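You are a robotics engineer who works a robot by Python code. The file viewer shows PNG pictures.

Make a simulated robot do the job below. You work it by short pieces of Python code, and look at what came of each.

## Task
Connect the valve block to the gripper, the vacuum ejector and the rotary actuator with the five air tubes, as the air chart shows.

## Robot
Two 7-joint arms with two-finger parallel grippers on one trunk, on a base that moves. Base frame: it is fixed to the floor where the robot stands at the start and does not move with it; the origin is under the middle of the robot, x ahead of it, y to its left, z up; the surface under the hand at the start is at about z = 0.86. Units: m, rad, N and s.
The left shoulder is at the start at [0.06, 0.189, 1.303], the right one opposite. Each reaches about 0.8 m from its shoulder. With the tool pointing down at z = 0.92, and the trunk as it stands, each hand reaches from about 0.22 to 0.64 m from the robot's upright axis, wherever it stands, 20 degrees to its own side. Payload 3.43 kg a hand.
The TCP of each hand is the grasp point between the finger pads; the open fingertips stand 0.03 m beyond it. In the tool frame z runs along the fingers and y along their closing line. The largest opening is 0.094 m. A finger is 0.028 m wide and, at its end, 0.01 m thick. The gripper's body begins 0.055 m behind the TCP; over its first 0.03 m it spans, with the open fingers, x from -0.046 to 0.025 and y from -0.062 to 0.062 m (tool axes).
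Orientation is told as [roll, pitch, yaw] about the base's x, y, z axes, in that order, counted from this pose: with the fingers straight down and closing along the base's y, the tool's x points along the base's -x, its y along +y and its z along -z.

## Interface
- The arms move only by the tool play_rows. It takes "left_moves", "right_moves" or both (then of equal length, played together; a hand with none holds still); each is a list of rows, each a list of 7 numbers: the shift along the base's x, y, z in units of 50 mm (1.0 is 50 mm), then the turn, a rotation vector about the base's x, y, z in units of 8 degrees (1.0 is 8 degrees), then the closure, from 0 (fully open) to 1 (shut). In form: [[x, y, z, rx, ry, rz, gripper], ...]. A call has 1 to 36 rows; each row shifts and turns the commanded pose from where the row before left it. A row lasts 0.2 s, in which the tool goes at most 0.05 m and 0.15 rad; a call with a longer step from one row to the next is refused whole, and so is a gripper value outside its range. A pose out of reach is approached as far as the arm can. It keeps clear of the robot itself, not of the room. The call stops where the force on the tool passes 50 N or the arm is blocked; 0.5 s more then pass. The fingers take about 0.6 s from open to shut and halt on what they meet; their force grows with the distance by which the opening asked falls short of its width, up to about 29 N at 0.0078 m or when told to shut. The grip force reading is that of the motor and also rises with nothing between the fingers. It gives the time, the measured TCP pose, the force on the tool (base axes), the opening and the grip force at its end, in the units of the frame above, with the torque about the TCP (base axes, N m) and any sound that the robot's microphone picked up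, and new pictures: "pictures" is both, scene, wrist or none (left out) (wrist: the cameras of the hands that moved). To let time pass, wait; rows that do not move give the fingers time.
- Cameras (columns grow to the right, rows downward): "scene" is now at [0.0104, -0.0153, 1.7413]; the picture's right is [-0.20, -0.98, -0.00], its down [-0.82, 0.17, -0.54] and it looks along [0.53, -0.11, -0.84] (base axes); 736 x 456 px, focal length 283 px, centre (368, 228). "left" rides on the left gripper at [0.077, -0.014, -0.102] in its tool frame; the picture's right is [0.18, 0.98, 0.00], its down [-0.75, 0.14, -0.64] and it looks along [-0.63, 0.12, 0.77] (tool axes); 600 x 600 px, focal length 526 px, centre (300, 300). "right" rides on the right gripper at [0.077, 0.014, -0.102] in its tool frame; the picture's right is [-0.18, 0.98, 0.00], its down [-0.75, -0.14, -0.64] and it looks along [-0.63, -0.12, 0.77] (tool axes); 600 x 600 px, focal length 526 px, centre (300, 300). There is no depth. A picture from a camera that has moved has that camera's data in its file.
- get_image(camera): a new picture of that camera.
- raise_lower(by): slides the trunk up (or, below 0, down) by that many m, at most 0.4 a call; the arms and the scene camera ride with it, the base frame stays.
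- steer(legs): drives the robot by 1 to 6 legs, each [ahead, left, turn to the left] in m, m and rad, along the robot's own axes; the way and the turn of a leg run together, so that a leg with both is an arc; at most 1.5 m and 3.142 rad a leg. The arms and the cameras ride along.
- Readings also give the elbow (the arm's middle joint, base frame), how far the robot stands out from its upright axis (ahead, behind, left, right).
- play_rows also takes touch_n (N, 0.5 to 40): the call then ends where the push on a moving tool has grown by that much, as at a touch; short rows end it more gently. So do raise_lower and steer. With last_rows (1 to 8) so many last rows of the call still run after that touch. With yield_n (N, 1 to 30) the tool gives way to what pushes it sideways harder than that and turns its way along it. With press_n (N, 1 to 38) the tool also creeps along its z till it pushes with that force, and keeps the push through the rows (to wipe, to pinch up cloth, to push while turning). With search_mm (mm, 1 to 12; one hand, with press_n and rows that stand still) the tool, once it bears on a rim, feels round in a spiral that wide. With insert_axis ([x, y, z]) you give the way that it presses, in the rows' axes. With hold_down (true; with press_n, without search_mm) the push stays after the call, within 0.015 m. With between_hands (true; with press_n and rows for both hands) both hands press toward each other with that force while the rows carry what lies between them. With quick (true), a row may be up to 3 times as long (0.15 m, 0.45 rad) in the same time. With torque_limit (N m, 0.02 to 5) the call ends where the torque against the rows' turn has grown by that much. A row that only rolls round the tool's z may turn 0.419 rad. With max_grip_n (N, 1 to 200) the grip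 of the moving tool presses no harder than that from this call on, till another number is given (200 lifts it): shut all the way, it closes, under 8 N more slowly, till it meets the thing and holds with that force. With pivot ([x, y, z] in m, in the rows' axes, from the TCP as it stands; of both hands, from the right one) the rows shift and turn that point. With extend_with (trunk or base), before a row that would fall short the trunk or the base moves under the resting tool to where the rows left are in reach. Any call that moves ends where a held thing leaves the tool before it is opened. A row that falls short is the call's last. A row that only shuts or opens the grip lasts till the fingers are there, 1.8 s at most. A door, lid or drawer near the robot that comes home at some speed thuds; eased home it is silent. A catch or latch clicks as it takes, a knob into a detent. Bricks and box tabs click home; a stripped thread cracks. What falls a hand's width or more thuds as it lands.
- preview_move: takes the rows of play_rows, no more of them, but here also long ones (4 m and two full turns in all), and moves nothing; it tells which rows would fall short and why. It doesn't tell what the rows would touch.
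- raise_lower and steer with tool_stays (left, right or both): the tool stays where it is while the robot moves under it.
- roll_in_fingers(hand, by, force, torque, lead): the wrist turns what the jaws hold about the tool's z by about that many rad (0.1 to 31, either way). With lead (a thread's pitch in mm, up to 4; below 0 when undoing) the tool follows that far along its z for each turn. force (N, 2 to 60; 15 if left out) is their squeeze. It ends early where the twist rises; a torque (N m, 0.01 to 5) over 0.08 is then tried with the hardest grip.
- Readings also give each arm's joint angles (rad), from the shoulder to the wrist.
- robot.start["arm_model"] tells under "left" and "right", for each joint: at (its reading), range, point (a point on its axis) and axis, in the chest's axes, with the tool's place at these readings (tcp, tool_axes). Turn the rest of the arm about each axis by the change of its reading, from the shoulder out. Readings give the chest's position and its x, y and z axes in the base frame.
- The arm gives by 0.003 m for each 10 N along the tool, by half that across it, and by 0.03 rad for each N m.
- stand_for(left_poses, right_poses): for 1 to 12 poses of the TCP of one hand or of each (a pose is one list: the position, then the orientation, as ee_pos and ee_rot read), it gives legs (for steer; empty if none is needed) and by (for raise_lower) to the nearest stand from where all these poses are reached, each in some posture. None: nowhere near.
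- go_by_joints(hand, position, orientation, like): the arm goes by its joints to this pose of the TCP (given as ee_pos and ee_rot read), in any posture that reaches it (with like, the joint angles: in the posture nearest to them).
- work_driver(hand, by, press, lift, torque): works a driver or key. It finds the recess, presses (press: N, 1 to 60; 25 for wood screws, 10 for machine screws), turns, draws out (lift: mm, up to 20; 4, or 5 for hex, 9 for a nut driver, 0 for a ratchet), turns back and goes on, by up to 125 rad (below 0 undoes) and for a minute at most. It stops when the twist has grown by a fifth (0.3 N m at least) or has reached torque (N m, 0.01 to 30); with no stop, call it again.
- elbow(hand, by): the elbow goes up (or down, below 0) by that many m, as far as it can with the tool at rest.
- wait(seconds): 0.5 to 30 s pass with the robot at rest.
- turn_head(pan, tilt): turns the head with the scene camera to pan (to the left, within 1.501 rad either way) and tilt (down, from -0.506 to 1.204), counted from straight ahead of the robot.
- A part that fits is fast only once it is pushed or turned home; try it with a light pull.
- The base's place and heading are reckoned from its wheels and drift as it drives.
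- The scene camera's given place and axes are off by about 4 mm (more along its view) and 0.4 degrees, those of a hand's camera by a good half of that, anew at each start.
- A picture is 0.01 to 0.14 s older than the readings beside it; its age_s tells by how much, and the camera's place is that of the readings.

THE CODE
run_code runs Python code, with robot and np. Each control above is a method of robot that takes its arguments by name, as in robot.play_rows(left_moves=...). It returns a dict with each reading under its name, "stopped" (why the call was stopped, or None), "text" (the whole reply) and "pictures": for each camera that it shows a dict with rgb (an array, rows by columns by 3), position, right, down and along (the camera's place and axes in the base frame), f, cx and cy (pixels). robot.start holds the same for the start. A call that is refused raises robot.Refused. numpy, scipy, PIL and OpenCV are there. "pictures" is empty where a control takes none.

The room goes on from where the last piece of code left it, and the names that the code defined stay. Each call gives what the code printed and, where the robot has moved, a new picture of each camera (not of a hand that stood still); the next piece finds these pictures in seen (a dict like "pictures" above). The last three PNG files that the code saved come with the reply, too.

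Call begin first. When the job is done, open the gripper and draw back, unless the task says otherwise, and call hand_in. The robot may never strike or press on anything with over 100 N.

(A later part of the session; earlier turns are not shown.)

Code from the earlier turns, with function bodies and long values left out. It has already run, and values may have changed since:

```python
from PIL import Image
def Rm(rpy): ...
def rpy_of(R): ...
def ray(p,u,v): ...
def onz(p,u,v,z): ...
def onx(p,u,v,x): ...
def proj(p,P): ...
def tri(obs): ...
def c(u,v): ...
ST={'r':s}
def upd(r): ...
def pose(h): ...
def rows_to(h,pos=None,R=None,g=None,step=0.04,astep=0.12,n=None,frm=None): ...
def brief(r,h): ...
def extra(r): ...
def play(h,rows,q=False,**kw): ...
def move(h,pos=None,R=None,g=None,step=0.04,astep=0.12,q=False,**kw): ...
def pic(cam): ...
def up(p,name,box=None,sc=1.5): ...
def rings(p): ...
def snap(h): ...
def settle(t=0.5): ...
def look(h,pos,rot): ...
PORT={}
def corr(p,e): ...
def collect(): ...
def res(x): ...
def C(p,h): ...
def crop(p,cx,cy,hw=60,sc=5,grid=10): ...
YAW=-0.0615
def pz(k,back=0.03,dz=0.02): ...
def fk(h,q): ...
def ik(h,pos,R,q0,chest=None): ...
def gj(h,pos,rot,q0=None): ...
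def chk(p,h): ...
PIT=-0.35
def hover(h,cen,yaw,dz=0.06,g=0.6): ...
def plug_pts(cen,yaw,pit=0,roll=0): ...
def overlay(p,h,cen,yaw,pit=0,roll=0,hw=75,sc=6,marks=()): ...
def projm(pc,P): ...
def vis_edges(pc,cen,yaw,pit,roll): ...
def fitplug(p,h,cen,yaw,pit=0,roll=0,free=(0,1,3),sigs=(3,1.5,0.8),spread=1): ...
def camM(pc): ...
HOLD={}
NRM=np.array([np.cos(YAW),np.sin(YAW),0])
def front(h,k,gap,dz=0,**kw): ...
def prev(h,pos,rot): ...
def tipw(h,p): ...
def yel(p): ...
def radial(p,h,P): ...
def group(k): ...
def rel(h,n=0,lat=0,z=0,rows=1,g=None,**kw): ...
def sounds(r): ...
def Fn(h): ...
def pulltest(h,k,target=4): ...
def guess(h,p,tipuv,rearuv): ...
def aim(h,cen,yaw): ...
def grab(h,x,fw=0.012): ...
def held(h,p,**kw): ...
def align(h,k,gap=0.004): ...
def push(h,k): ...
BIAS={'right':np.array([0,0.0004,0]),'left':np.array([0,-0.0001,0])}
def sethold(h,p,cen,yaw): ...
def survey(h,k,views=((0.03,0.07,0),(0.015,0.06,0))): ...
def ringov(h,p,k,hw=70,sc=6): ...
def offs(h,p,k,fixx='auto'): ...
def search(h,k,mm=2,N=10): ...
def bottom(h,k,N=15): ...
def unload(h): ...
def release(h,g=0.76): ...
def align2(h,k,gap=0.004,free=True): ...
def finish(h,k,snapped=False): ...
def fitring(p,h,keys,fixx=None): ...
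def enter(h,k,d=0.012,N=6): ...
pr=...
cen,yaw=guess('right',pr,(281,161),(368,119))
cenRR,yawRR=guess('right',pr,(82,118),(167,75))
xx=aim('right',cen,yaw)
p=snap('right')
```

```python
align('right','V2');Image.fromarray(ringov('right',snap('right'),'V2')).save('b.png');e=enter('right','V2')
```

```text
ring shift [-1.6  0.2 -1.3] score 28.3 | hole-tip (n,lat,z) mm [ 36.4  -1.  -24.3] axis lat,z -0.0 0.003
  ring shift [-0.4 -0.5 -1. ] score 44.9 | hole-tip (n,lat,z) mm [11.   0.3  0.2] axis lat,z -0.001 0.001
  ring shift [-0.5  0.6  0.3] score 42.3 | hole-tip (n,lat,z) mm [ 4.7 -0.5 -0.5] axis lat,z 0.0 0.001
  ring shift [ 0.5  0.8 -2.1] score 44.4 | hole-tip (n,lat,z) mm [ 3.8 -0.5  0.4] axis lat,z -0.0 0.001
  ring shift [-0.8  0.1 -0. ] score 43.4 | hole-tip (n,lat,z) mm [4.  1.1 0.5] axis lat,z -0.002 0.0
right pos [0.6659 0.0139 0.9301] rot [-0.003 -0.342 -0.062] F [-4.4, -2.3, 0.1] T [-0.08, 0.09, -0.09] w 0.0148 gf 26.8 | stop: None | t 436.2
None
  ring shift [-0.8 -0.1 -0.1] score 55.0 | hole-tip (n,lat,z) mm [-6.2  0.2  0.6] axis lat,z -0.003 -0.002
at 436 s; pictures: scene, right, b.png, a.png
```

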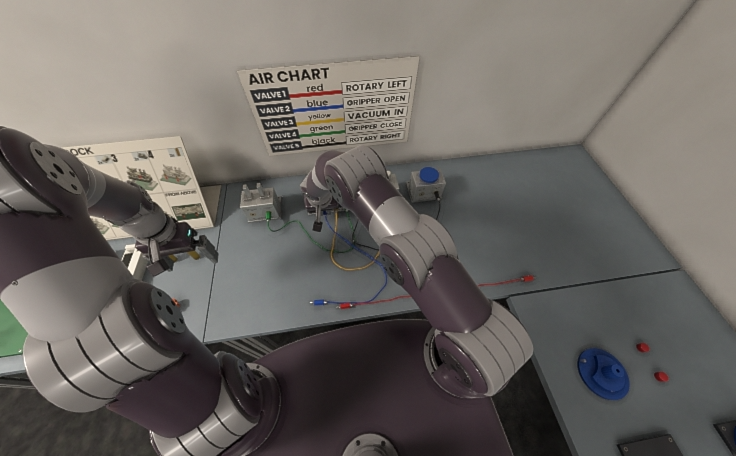

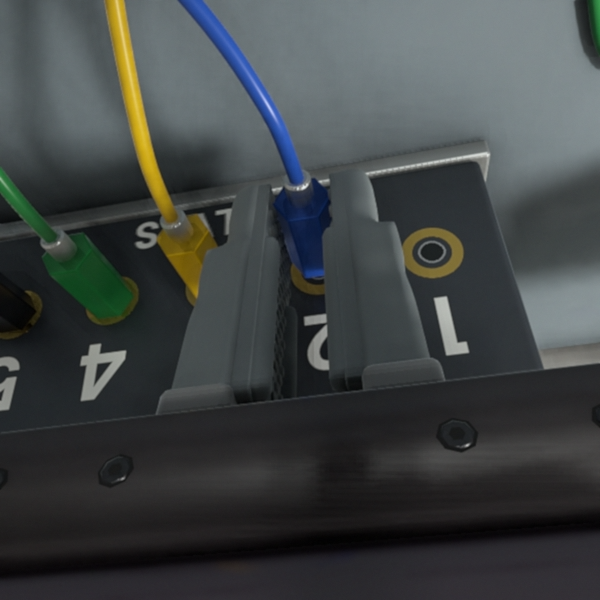

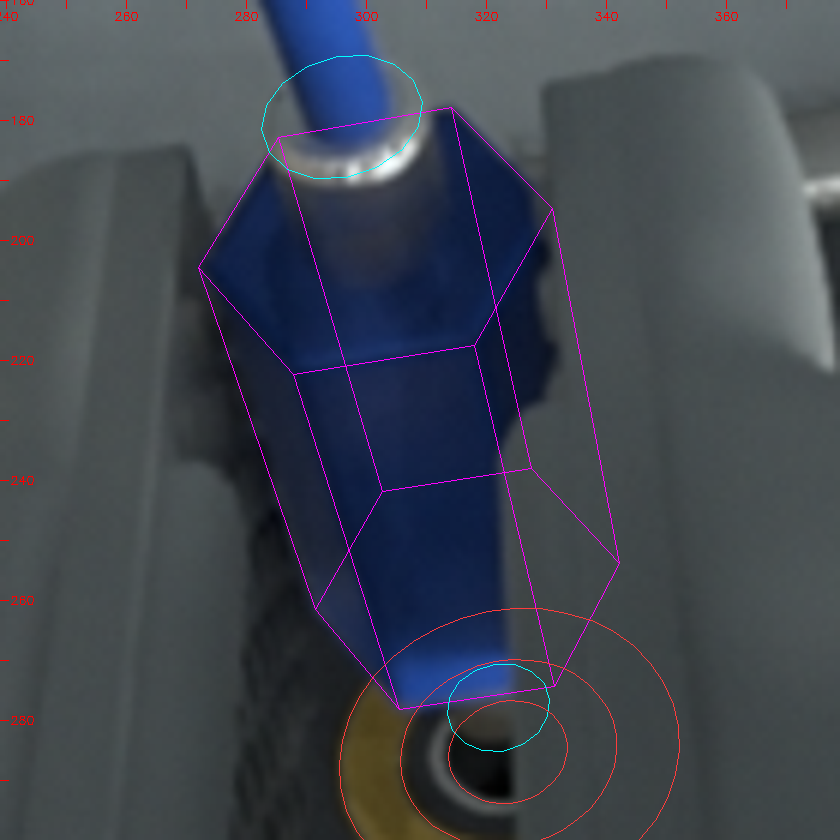

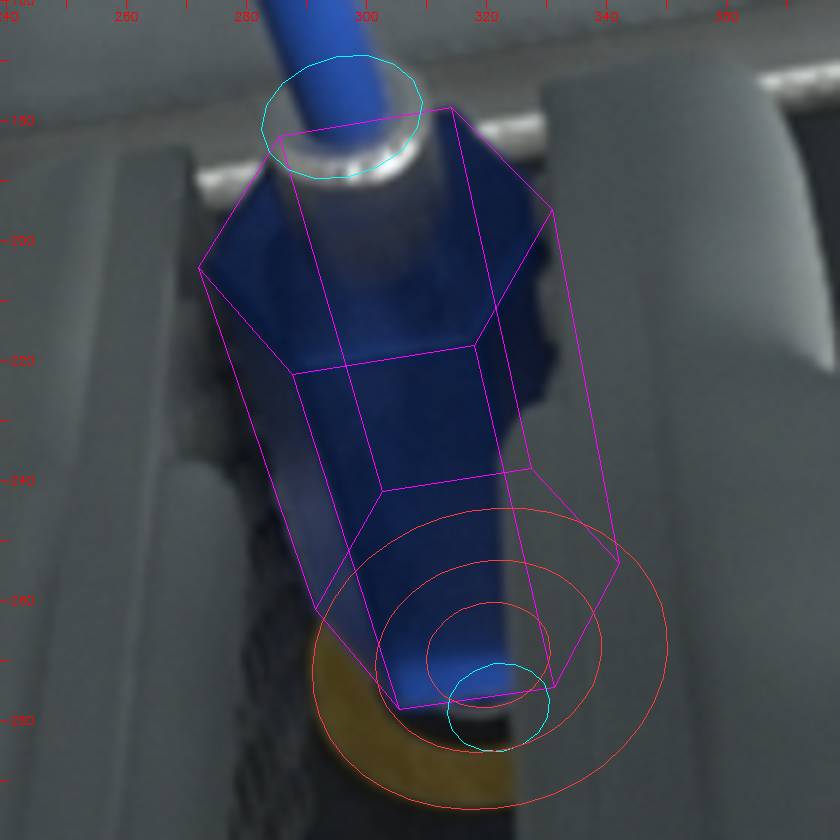

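```python
ok=finish('right','V2');print(ok)
if ok:
    move('right',[0.55,-0.1,1.06],[0,-0.1,0],g=0,q=True)
    move('right',[0.46,-0.4,1.06],[0,0,0],g=0,q=True)
    prev('left',[0.36,0.06,1.02],[0,0,0.3])
    move('left',[0.36,0.06,1.02],[0,0,0.3],g=0);settle();pl=snap('left')
```

```text
0 [-7.5, -3.2, 1.1] None []
1 [-10.3, -3.2, 1.5] None []
2 [-13.3, -2.0, 2.6] None []
3 [-10.0, -2.9, 0.7] None ['heard: snap']
  ring shift [ 0.1  0.  -0.2] score 50.2 | hole-tip (n,lat,z) mm [-12.1   0.1   0.8] axis lat,z -0.003 -0.007
  F [-10.6, -2.5, 2.7] [0.6725 0.0135 0.932 ] []
  F [-16.0, -4.1, 2.6] [0.6726 0.0135 0.9321] []
  ring shift [-1.1 -0.6 -0.7] score 46.3 | hole-tip (n,lat,z) mm [-12.8   0.2   0.8] axis lat,z -0.004 -0.013
0 [0.6726 0.0134 0.932 ] [-14.4, -1.7, 2.7] [] []
1 [0.6726 0.0134 0.932 ] [-13.2, -1.4, 2.3] [] []
2 [0.6725 0.0133 0.9319] [-9.8, -1.3, 1.5] [] []
3 [0.6724 0.0133 0.9318] [-4.7, -1.8, -0.2] [] []
4 [0.6724 0.0134 0.9318] [-2.5, -2.5, -1.9] [] []
5 [0.6723 0.0133 0.9317] [3.3, -1.5, -3.2] [] []
6 [0.6722 0.0133 0.9316] [3.8, -2.7, -1.4] [] []
7 [0.6721 0.0133 0.9315] [5.6, -3.1, -1.3] [] []
  ring shift [ 0.  -1.2  0.9] score 49.0 | hole-tip (n,lat,z) mm [-12.8   0.2   0.7] axis lat,z -0.003 0.005
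  ring shift [ 0.  -1.2  0.9] score 47.5 | hole-tip (n,lat,z) mm [-12.8   0.2   0.7] axis lat,z -0.003 0.005
None []
right pos [0.6276 0.0174 0.9917] rot [-0.003 -0.349 -0.061] F [0.3, 0.5, -0.4] T [0.04, 0.0, 0.01] w 0.0229 gf 0.1 | stop: None | t 456.7
   >> right joints allow a turn about the tool's z of: [2.094, -4.014]
True
every row is in reach
left pos [0.3628 0.0548 1.0199] rot [ 0.001 -0.008  0.296] F [-0.5, 0.3, 0.0] T [0.0, -0.02, 0.0] w 0.0935 gf 0.0 | stop: None | t 463.3
   >> left joints allow a turn about the tool's z of: [3.84, -2.094]
at 464 s; pictures: scene, right, left, a.png
```

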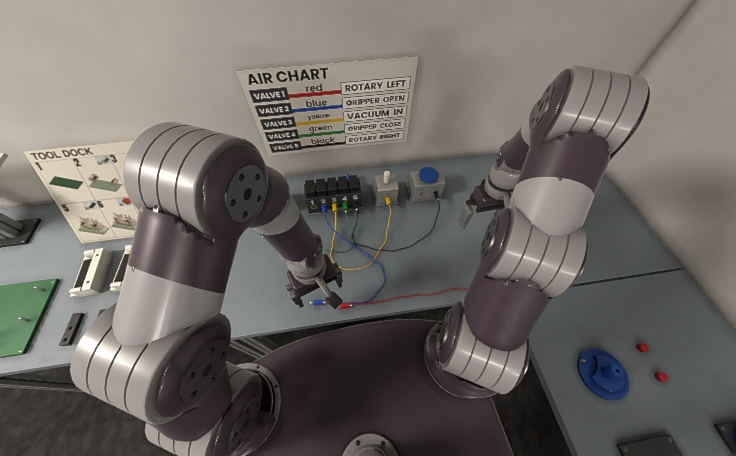

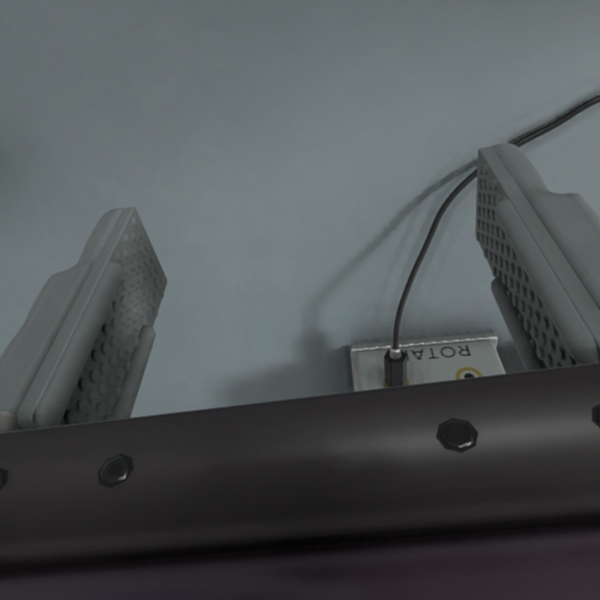

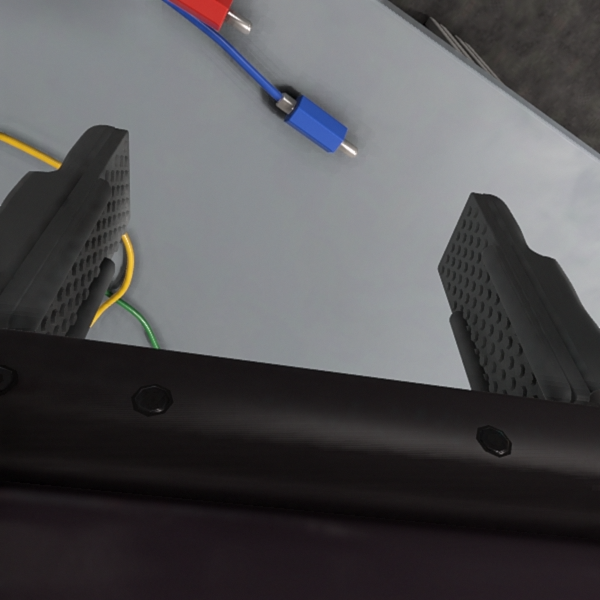

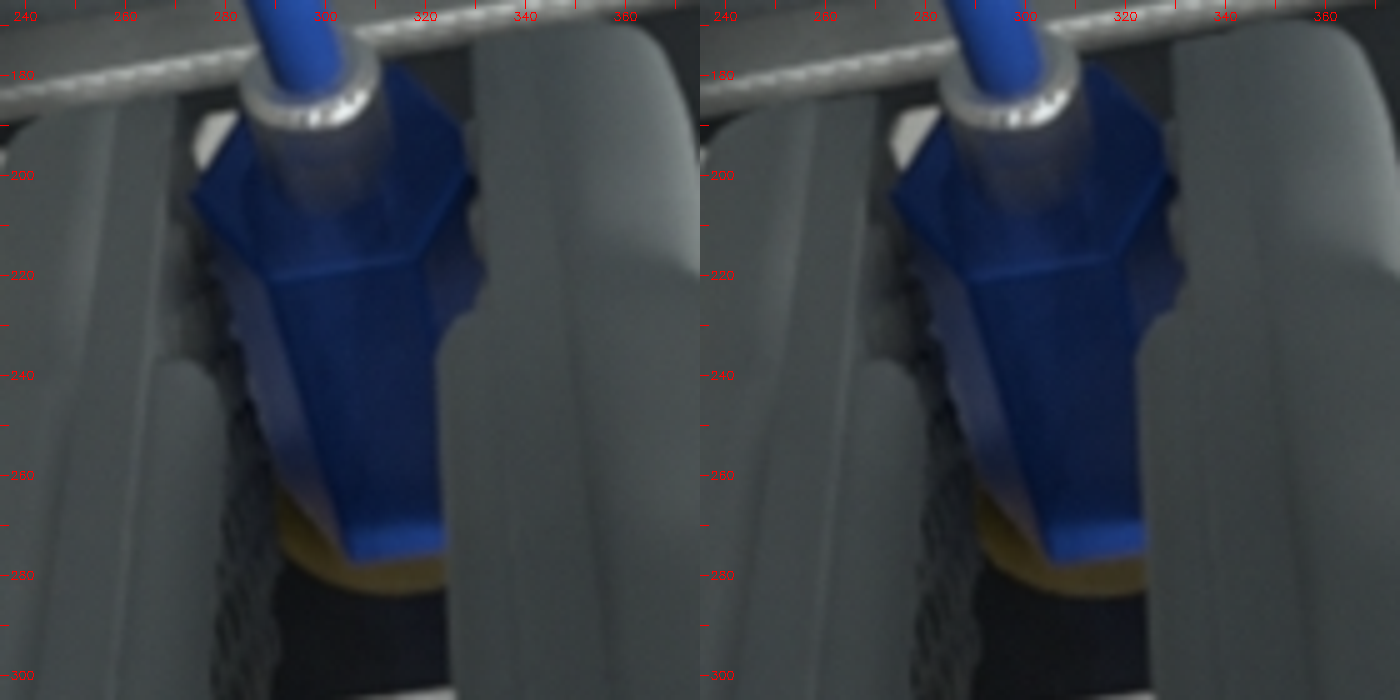

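```python
cen,yaw=guess('left',pl,(356,154),(279,98));print(cen,yaw,ST['r']['left_joint angles'])
def prevpath(h,wps):
    rows=[];frm=pose(h)
    for pos,rot in wps:
        rows+=rows_to(h,pos,rot,frm=frm,step=0.05,astep=0.14);frm=(np.array(pos,float),Rm(rot))
    print(len(rows),robot.preview_move(**{h+'_moves':[[float(x) for x in row] for row in rows]})['text'])
d=np.array([np.cos(yaw),np.sin(yaw),0]);g=cen-0.012*d
prevpath('left',[([g[0],g[1],0.98],[0,PIT,yaw]),([g[0],g[1],0.893],[0,PIT,yaw])])
print(ik('left',np.array([g[0],g[1],0.893]),Rm([0,PIT,yaw]),np.array([-0.6,0.7,0.3,1.9,-1,0.4,2.6])))
```

```text
len 0.048450586808198824
[0.382  0.0713 0.865 ] 1.4283974571323141 [-0.538, 0.286, 0.475, 2.215, -0.002, 0.161, 0.836]
11 every row is in reach
(array([-0.711 ,  0.6074,  0.8772,  1.5909, -0.8627,  0.3902,  2.992 ]), np.float64(4.612649813818177e-05))
at 464 s; pictures: scene
```

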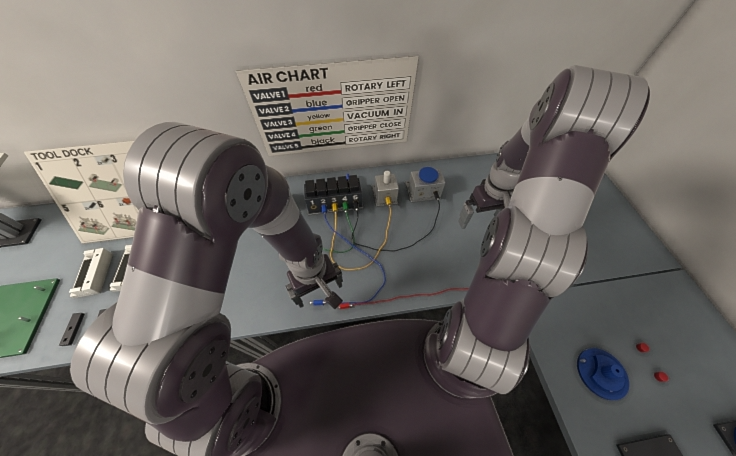

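```python
xx=aim('left',cen,yaw)
```

```text
left pos [0.3771 0.0616 0.9814] rot [-0.002 -0.352  1.433] F [-0.5, 0.5, -0.3] T [-0.05, 0.0, 0.01] w 0.0372 gf 0.1 | stop: None | t 466.3
   >> left joints allow a turn about the tool's z of: [5.934, -0.349]
left pos [0.3808 0.0625 0.9182] rot [ 0.003 -0.355  1.429] F [0.0, -0.4, 0.4] T [0.01, -0.02, 0.02] w 0.0372 gf 0.0 | stop: None | t 467.1
   >> left joints allow a turn about the tool's z of: [6.283, -0.349]
guess [0.382  0.0713 0.865 ] 1.4283974571323141 fit [0.3848 0.0721 0.865  1.4162 0.     0.    ] -0.47154225182113907 [-0.702, 0.356, 1.131, 1.461, -0.684, 0.482, 2.787]
at 468 s; pictures: scene, left, a.png
```

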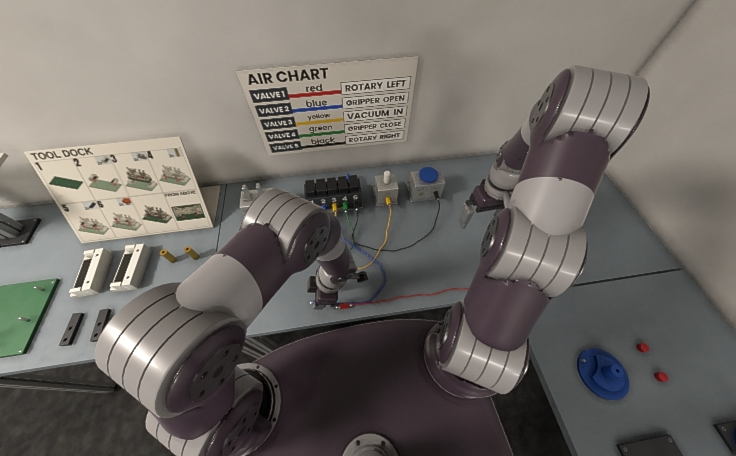

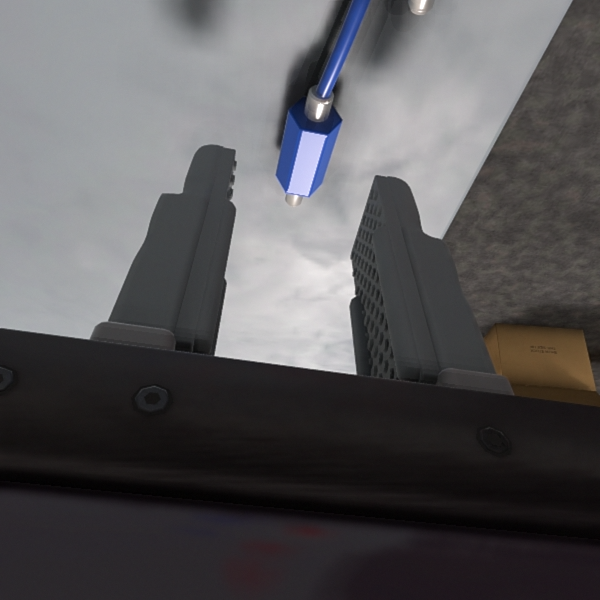

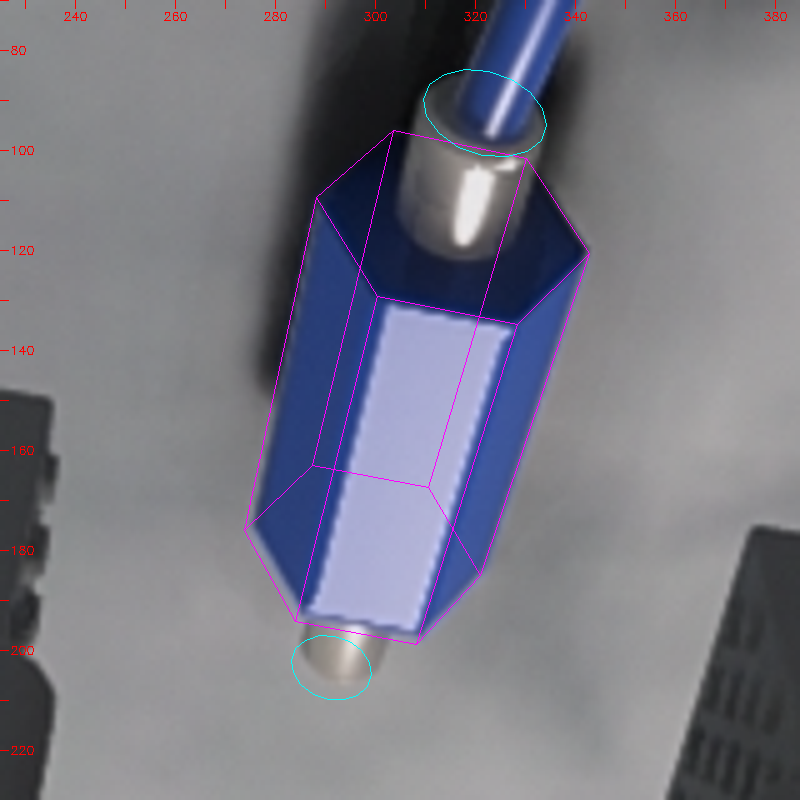

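```python
grab('left',xx,fw=0.013);p=snap('left');print(proj(C(p,'left'),tipw('left',p)[0]))
```

```text
left pos [0.3823 0.0613 0.9004] rot [ 0.002 -0.347  1.413] F [-1.1, -0.6, 0.1] T [-0.01, 0.0, 0.02] w 0.0331 gf 0.1 | stop: None | t 468.4
   >> left joints allow a turn about the tool's z of: [6.283, -0.349]
corr 0.00042477179964458753 0.0016858951182928857 0.018152626490253176
left pos [0.3822 0.061  0.894 ] rot [ 0.002 -0.345  1.429] F [0.2, 0.5, 0.4] T [0.0, 0.01, -0.02] w 0.0331 gf 0.0 | stop: stopped in row 10 (left hand): the force on the tool changed by as much as was asked; the commanded pose now lies on the row's line, as far along as the tool got | t 471.9
left pos [0.3813 0.0593 0.8938] rot [-0.005 -0.353  1.432] F [0.3, 0.5, 1.0] T [0.0, 0.04, -0.04] w 0.0148 gf 26.4 | stop: None | t 474.4
   >> left joints allow a turn about the tool's z of: [6.283, -0.349]
open fit 0.013499001602336972 -0.000982570442431012 shut fit 0.01593924012009723 -0.004101073752239818 z 0.8938
height fix mm 1.2
[-0.0281 -0.002   0.0397]
left pos [0.3809 0.0604 0.9327] rot [-0.005 -0.352  1.432] F [-0.4, -0.3, -0.3] T [-0.01, -0.04, -0.01] w 0.0148 gf 25.8 | stop: None | t 476.1
   >> left joints allow a turn about the tool's z of: [6.283, -0.349]
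[281.9819 264.8907]
at 477 s; pictures: scene, left, a.png
```

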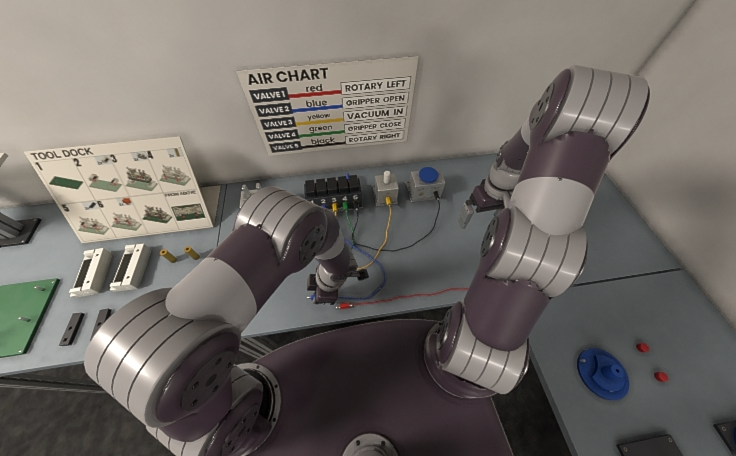

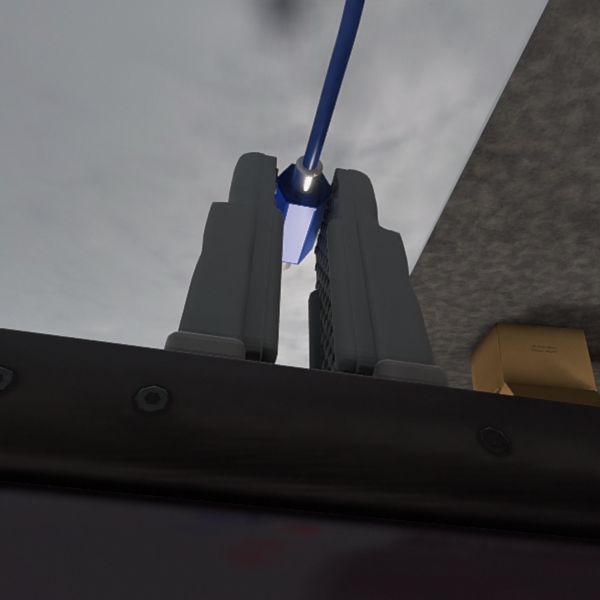

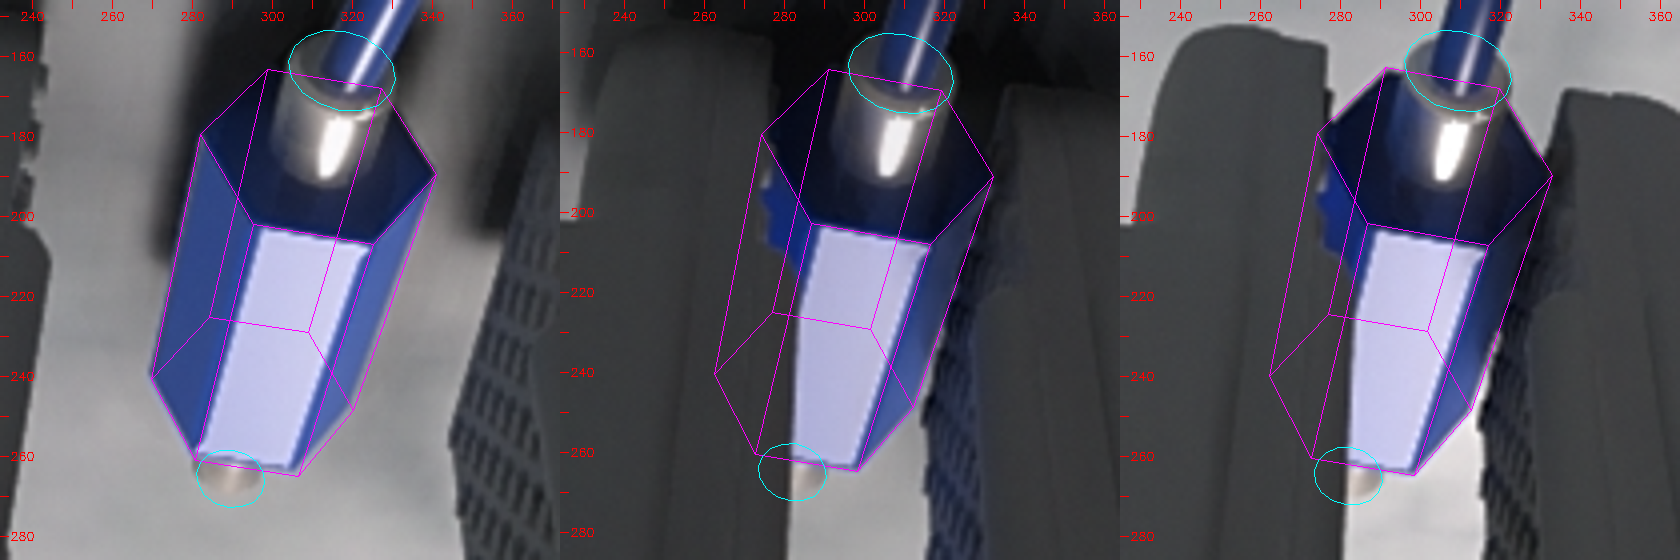

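```python
HOLD['left']['tipt'][0]=-0.026
move('left',[0.42,0.09,1.0],[0,PIT,1.2],step=0.02,astep=0.08)
move('left',[0.52,0.2,1.0],[0,PIT,0.6],step=0.02,astep=0.08)
front('left','GO',0.04,0.04,step=0.02,astep=0.08);settle();print(ST['r']['left_joint angles'])
```

```text
left pos [0.4209 0.089  0.9997] rot [ 0.002 -0.344  1.203] F [0.2, -0.2, 0.4] T [0.0, 0.02, 0.03] w 0.0148 gf 26.4 | stop: None | t 478.0
   >> left joints allow a turn about the tool's z of: [5.76, -0.698]
left pos [0.5195 0.203  0.999 ] rot [ 0.    -0.353  0.598] F [0.5, -0.7, -0.7] T [0.02, 0.03, 0.02] w 0.0148 gf 26.2 | stop: None | t 480.1
   >> left joints allow a turn about the tool's z of: [5.585, -1.92]
left pos [0.636  0.2554 0.9712] rot [ 0.005 -0.345 -0.064] F [0.2, -0.6, 0.3] T [-0.01, -0.01, -0.02] w 0.0148 gf 26.3 | stop: None | t 483.2
   >> left joints allow a turn about the tool's z of: [2.618, -3.84]
[0.168, 0.634, 0.661, 1.278, 0.318, 0.241, -0.525]
at 484 s; pictures: scene, left
```

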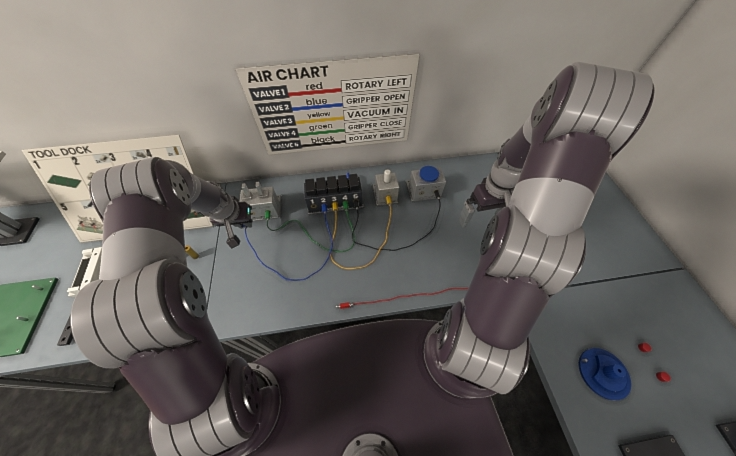

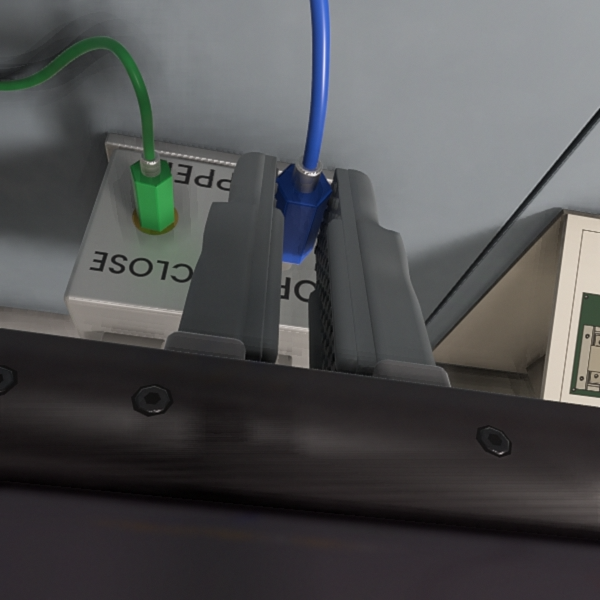

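```python
for k in ('GO','GC'): PORT[k]=PORT[k]-0.001*NRM+[0,0,0.001]
BIAS['left']=np.array([0,0.0004,0])
align2('left','GO',free=False);e=enter('left','GO')
```

```text
ring shift [0.  0.6 0.8] score 13.2 | hole-tip (n,lat,z) mm [ 4.6 -0.9  0.3] axis lat,z 0.002 -0.001
  ring shift [0.  0.1 0.1] score 13.9 | hole-tip (n,lat,z) mm [4.2 0.4 0. ] axis lat,z 0.003 -0.001
left pos [0.6734 0.2531 0.9294] rot [ 0.002 -0.351 -0.063] F [-0.4, -0.6, 0.3] T [-0.08, 0.03, -0.05] w 0.0148 gf 26.2 | stop: None | t 490.8
stopped in row 9 (left hand): the force on the tool changed by as much as was asked; the commanded pose now lies on the row's line, as far along as the tool got
  ring shift [ 0.  -0.2  0.4] score 15.9 | hole-tip (n,lat,z) mm [-1.3  0.   0.4] axis lat,z 0.001 -0.0
at 491 s; pictures: scene, left, b.png, a.png
```

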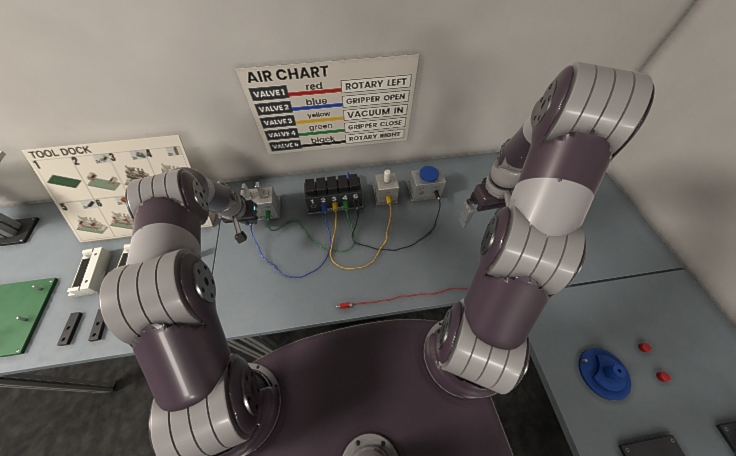

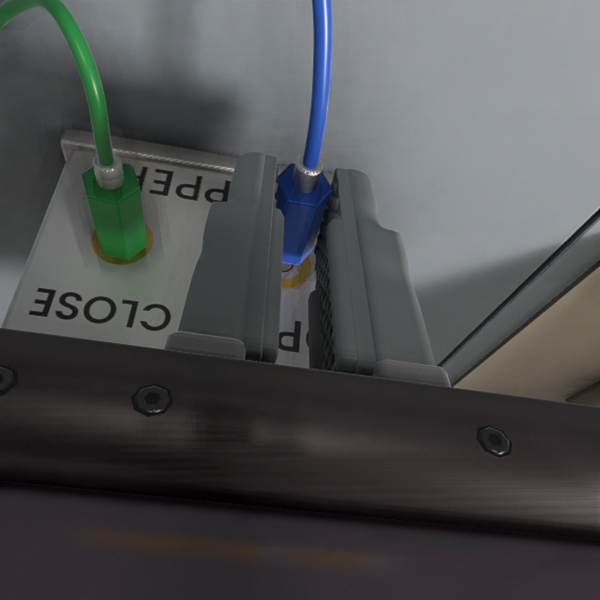

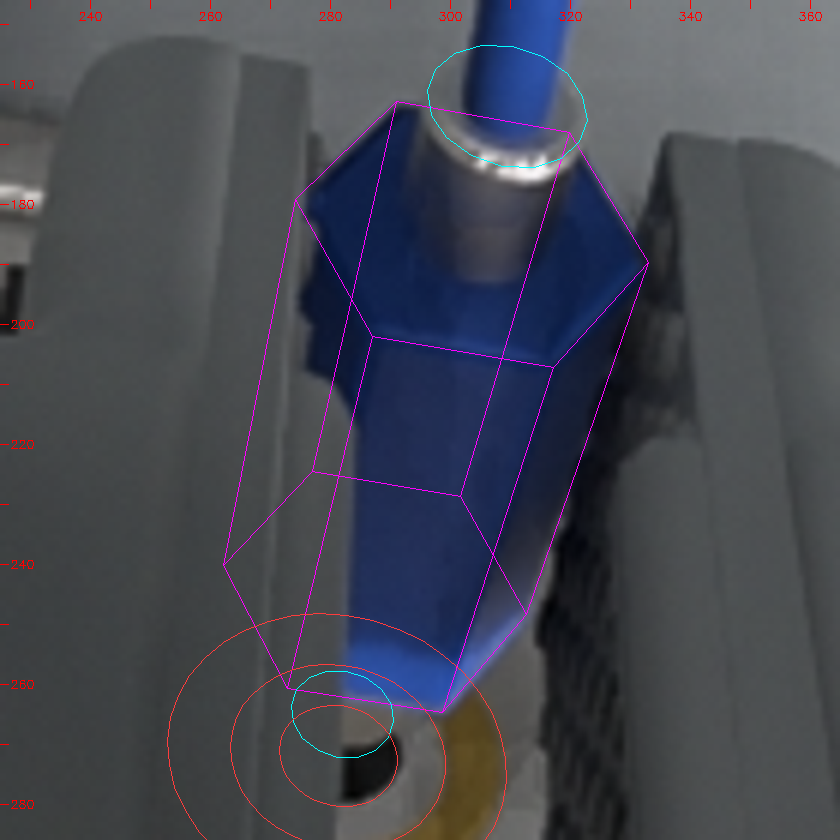

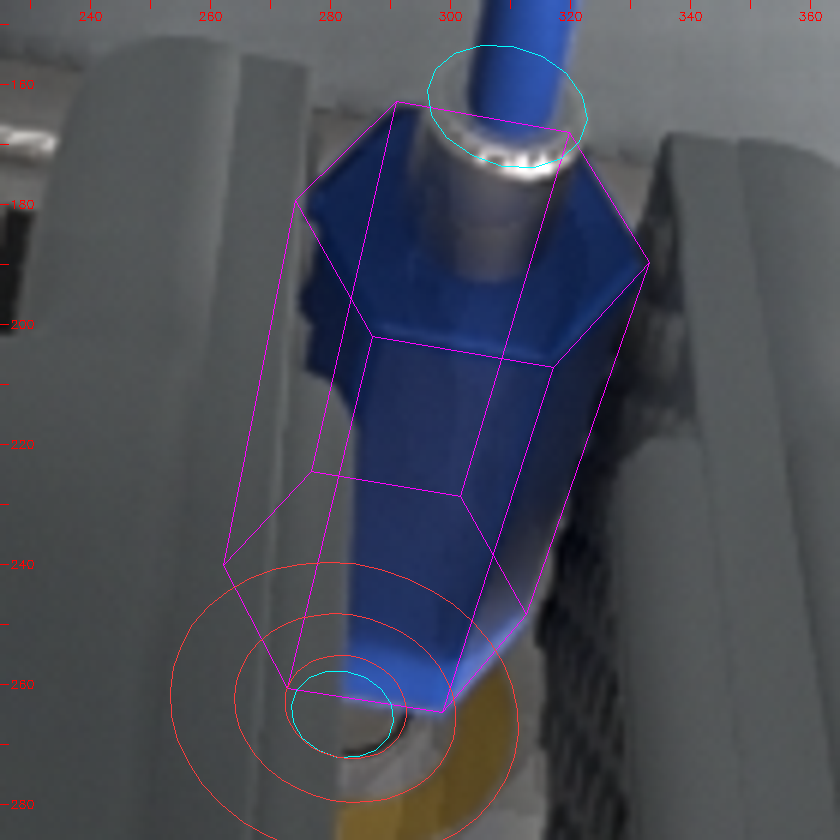

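```python
e=enter('left','GO',d=0.007,N=8)
if e[0]<-0.0035: print(finish('left','GO'))
```

```text
left pos [0.679  0.2541 0.9305] rot [ 0.    -0.346 -0.061] F [-3.6, 2.1, -0.4] T [0.02, 0.1, 0.01] w 0.0148 gf 26.7 | stop: None | t 493.1
None
  ring shift [ 0.  -0.7 -0.2] score 16.7 | hole-tip (n,lat,z) mm [-6.3 -0.   0.8] axis lat,z 0.005 -0.007
0 [-8.5, 0.4, 2.5] None []
1 [-10.5, -0.7, 2.2] None []
2 [-13.0, -0.2, 2.1] None []
3 [-10.2, 1.6, 1.7] None ['heard: snap']
  ring shift [ 0.   1.6 -0.1] score 17.1 | hole-tip (n,lat,z) mm [-10.5   1.1   0.3] axis lat,z 0.003 -0.013
  F [-13.4, -0.2, 2.3] [0.686  0.254  0.9319] []
  F [-16.7, -0.5, 4.1] [0.6861 0.2539 0.9319] []
  ring shift [-2.5  0.6  3.4] score 19.5 | hole-tip (n,lat,z) mm [-14.2   0.7   2.7] axis lat,z 0.004 -0.015
0 [0.6861 0.2539 0.9319] [-14.6, 1.4, 2.2] [] []
1 [0.6861 0.2539 0.9318] [-10.4, 1.1, 2.0] [] []
2 [0.686  0.2539 0.9318] [-9.3, 0.8, 1.9] [] []
3 [0.6859 0.2538 0.9317] [-6.9, 2.0, -0.4] [] []
4 [0.6858 0.2538 0.9316] [-1.8, 0.1, 0.5] [] []
5 [0.6857 0.2537 0.9314] [0.8, 2.2, 0.6] [] []
6 [0.6856 0.2537 0.9314] [2.6, 1.8, -0.5] [] []
7 [0.6856 0.2537 0.9314] [6.0, 2.2, -3.5] [] []
  ring shift [ 0.  -0.9  2.4] score 19.4 | hole-tip (n,lat,z) mm [-13.2   0.8   1.9] axis lat,z 0.005 0.003
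  ring shift [-1.2 -0.9  3.1] score 19.5 | hole-tip (n,lat,z) mm [-14.4   0.8   2.6] axis lat,z 0.005 0.003
None []
left pos [0.6407 0.2547 0.9906] rot [ 0.003 -0.352 -0.06 ] F [-0.7, 0.5, 0.8] T [0.03, -0.03, 0.01] w 0.0229 gf 0.1 | stop: None | t 513.9
   >> left joints allow a turn about the tool's z of: [2.618, -3.491]
True
at 514 s; pictures: scene, left, a.png
```

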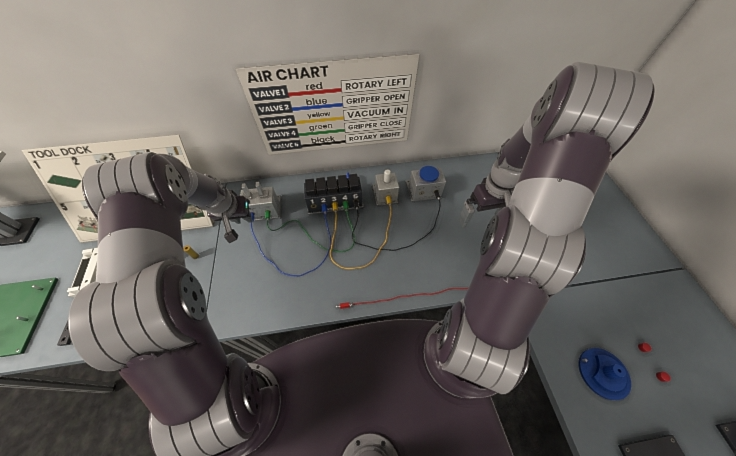

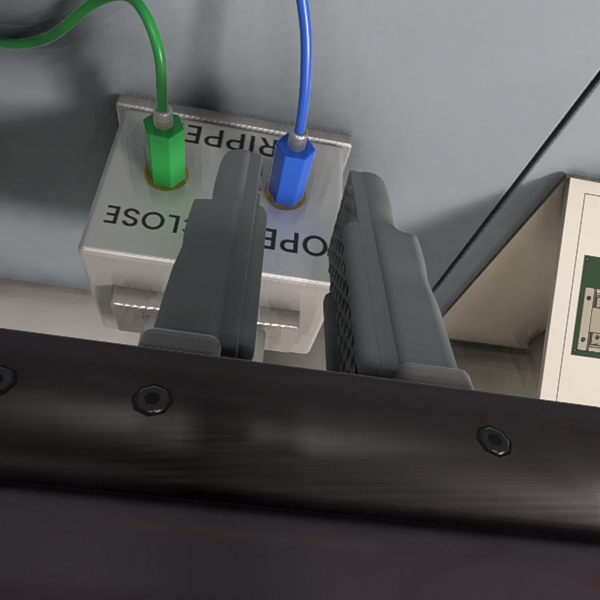

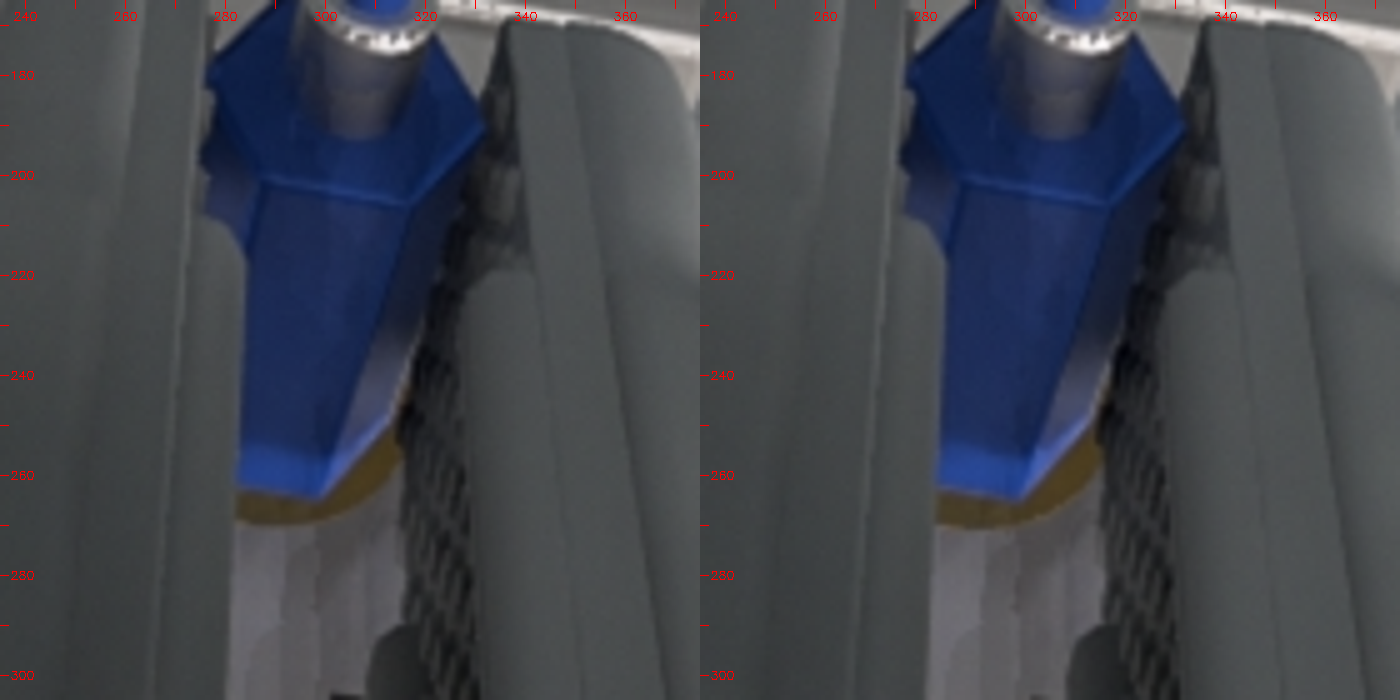

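```python
move('left',[0.5,0.3,1.06],[0,0,0],g=0,q=True)
move('right',[0.34,-0.52,1.02],[0,0,-0.6],g=0);settle();pr=snap('right')
print(proj(C(pr,'right'),cenRR))
d=np.array([np.cos(yawRR),np.sin(yawRR),0]);g=cenRR-0.012*d
prevpath('right',[([g[0],g[1],0.98],[0,PIT,yawRR]),([g[0],g[1],0.893],[0,PIT,yawRR])])
Image.fromarray(overlay(pr,'right',cenRR,yawRR,hw=80,sc=5)).save('a.png')
```

```text
right pos [ 0.3394 -0.5198  1.0193] rot [ 0.002 -0.004 -0.598] F [0.1, 0.1, -0.5] T [-0.01, -0.01, 0.01] w 0.0942 gf 0.0 | stop: None | t 517.3
   >> right joints allow a turn about the tool's z of: [3.316, -2.443]
[235.623  117.4403]
10 every row is in reach
at 518 s; pictures: scene, right, left, a.png
```

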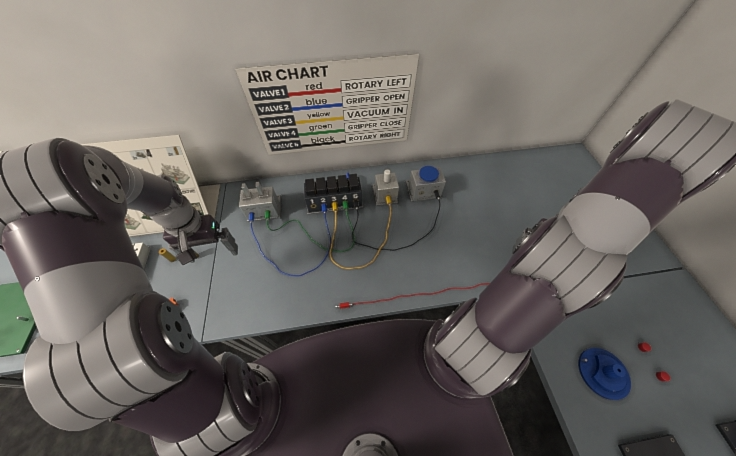

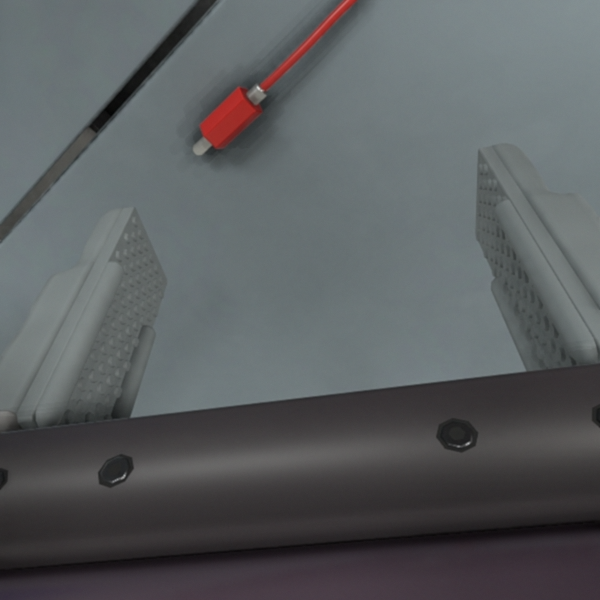

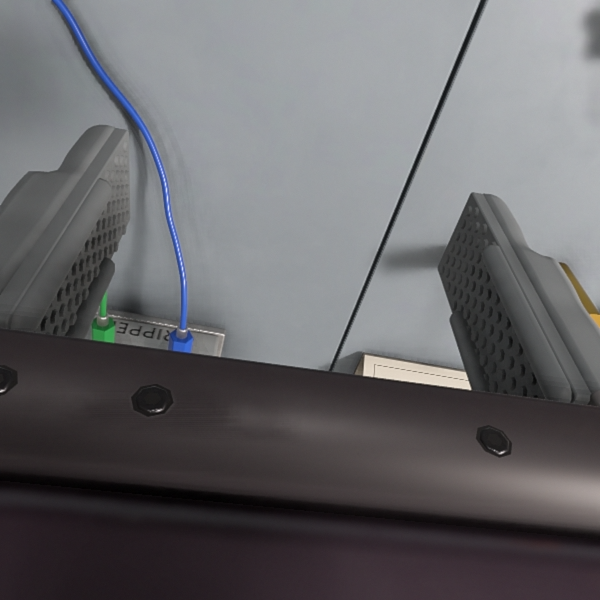

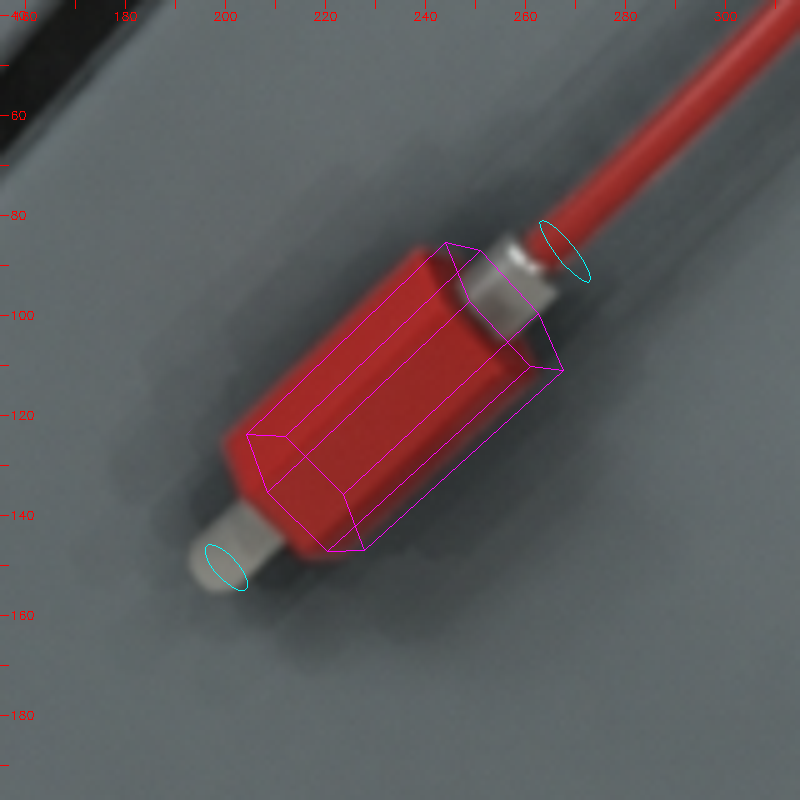

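```python
cen,yaw=guess('right',pr,(195,153),(262,89));print(cen,yaw)
xx=aim('right',cen,yaw);Image.open('a.png').save('b.png')
if np.linalg.norm(xx[:3]-cen)<0.007 and abs(xx[3]-yaw)<0.08:
    grab('right',xx,fw=0.0125);p=snap('right');print(proj(C(p,'right'),tipw('right',p)[0]))
```

```text
len 0.04834386962535619
[ 0.3216 -0.5602  0.865 ] -1.625067178982615
right pos [ 0.3224 -0.5495  0.9813] rot [ 0.004 -0.347 -1.631] F [-0.4, -0.5, -1.0] T [0.03, 0.03, -0.02] w 0.0379 gf 0.1 | stop: None | t 520.1
   >> right joints allow a turn about the tool's z of: [1.92, -5.411]
right pos [ 0.3229 -0.5478  0.9212] rot [-0.005 -0.351 -1.62 ] F [-0.1, 0.4, 0.6] T [0.0, 0.02, -0.02] w 0.0379 gf 0.1 | stop: None | t 521.1
   >> right joints allow a turn about the tool's z of: [1.745, -5.934]
guess [ 0.3216 -0.5602  0.865 ] -1.625067178982615 fit [ 0.3226 -0.5572  0.865  -1.626   0.      0.    ] -0.41384826126625385 [0.993, 0.342, 1.223, 1.201, -1.176, 0.225, 1.766]
right pos [ 0.323  -0.5445  0.8999] rot [-0.001 -0.346 -1.627] F [0.3, 0.5, 0.5] T [-0.05, -0.04, -0.02] w 0.0331 gf 0.0 | stop: None | t 522.4
   >> right joints allow a turn about the tool's z of: [1.745, -5.934]
corr 0.0017890011417788683 0.0019012307270767736 0.006815160749160887
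right pos [ 0.325  -0.5473  0.8943] rot [-0.003 -0.347 -1.617] F [0.2, 0.7, 1.1] T [0.01, 0.02, 0.01] w 0.0331 gf 0.1 | stop: stopped in row 9 (right hand): the force on the tool changed by as much as was asked; the commanded pose now lies on the row's line, as far along as the tool got | t 525.9
right pos [ 0.3248 -0.5476  0.8923] rot [ 0.003 -0.343 -1.618] F [0.0, -0.4, 0.2] T [0.01, 0.0, 0.0] w 0.0147 gf 25.9 | stop: None | t 528.1
   >> right joints allow a turn about the tool's z of: [1.745, -5.934]
open fit 0.010423261676394825 -0.0008452754696718957 shut fit 0.010807924334262834 -0.003852579784455093 z 0.8923
height fix mm 0.8
[-0.0246 -0.002   0.037 ]
right pos [ 0.324  -0.5482  0.9329] rot [ 0.005 -0.343 -1.619] F [0.3, 0.3, 0.0] T [0.02, 0.02, 0.02] w 0.0147 gf 26.8 | stop: None | t 529.9
   >> right joints allow a turn about the tool's z of: [1.745, -5.934]
[321.3683 275.6669]
at 530 s; pictures: scene, right, b.png, a.png
```

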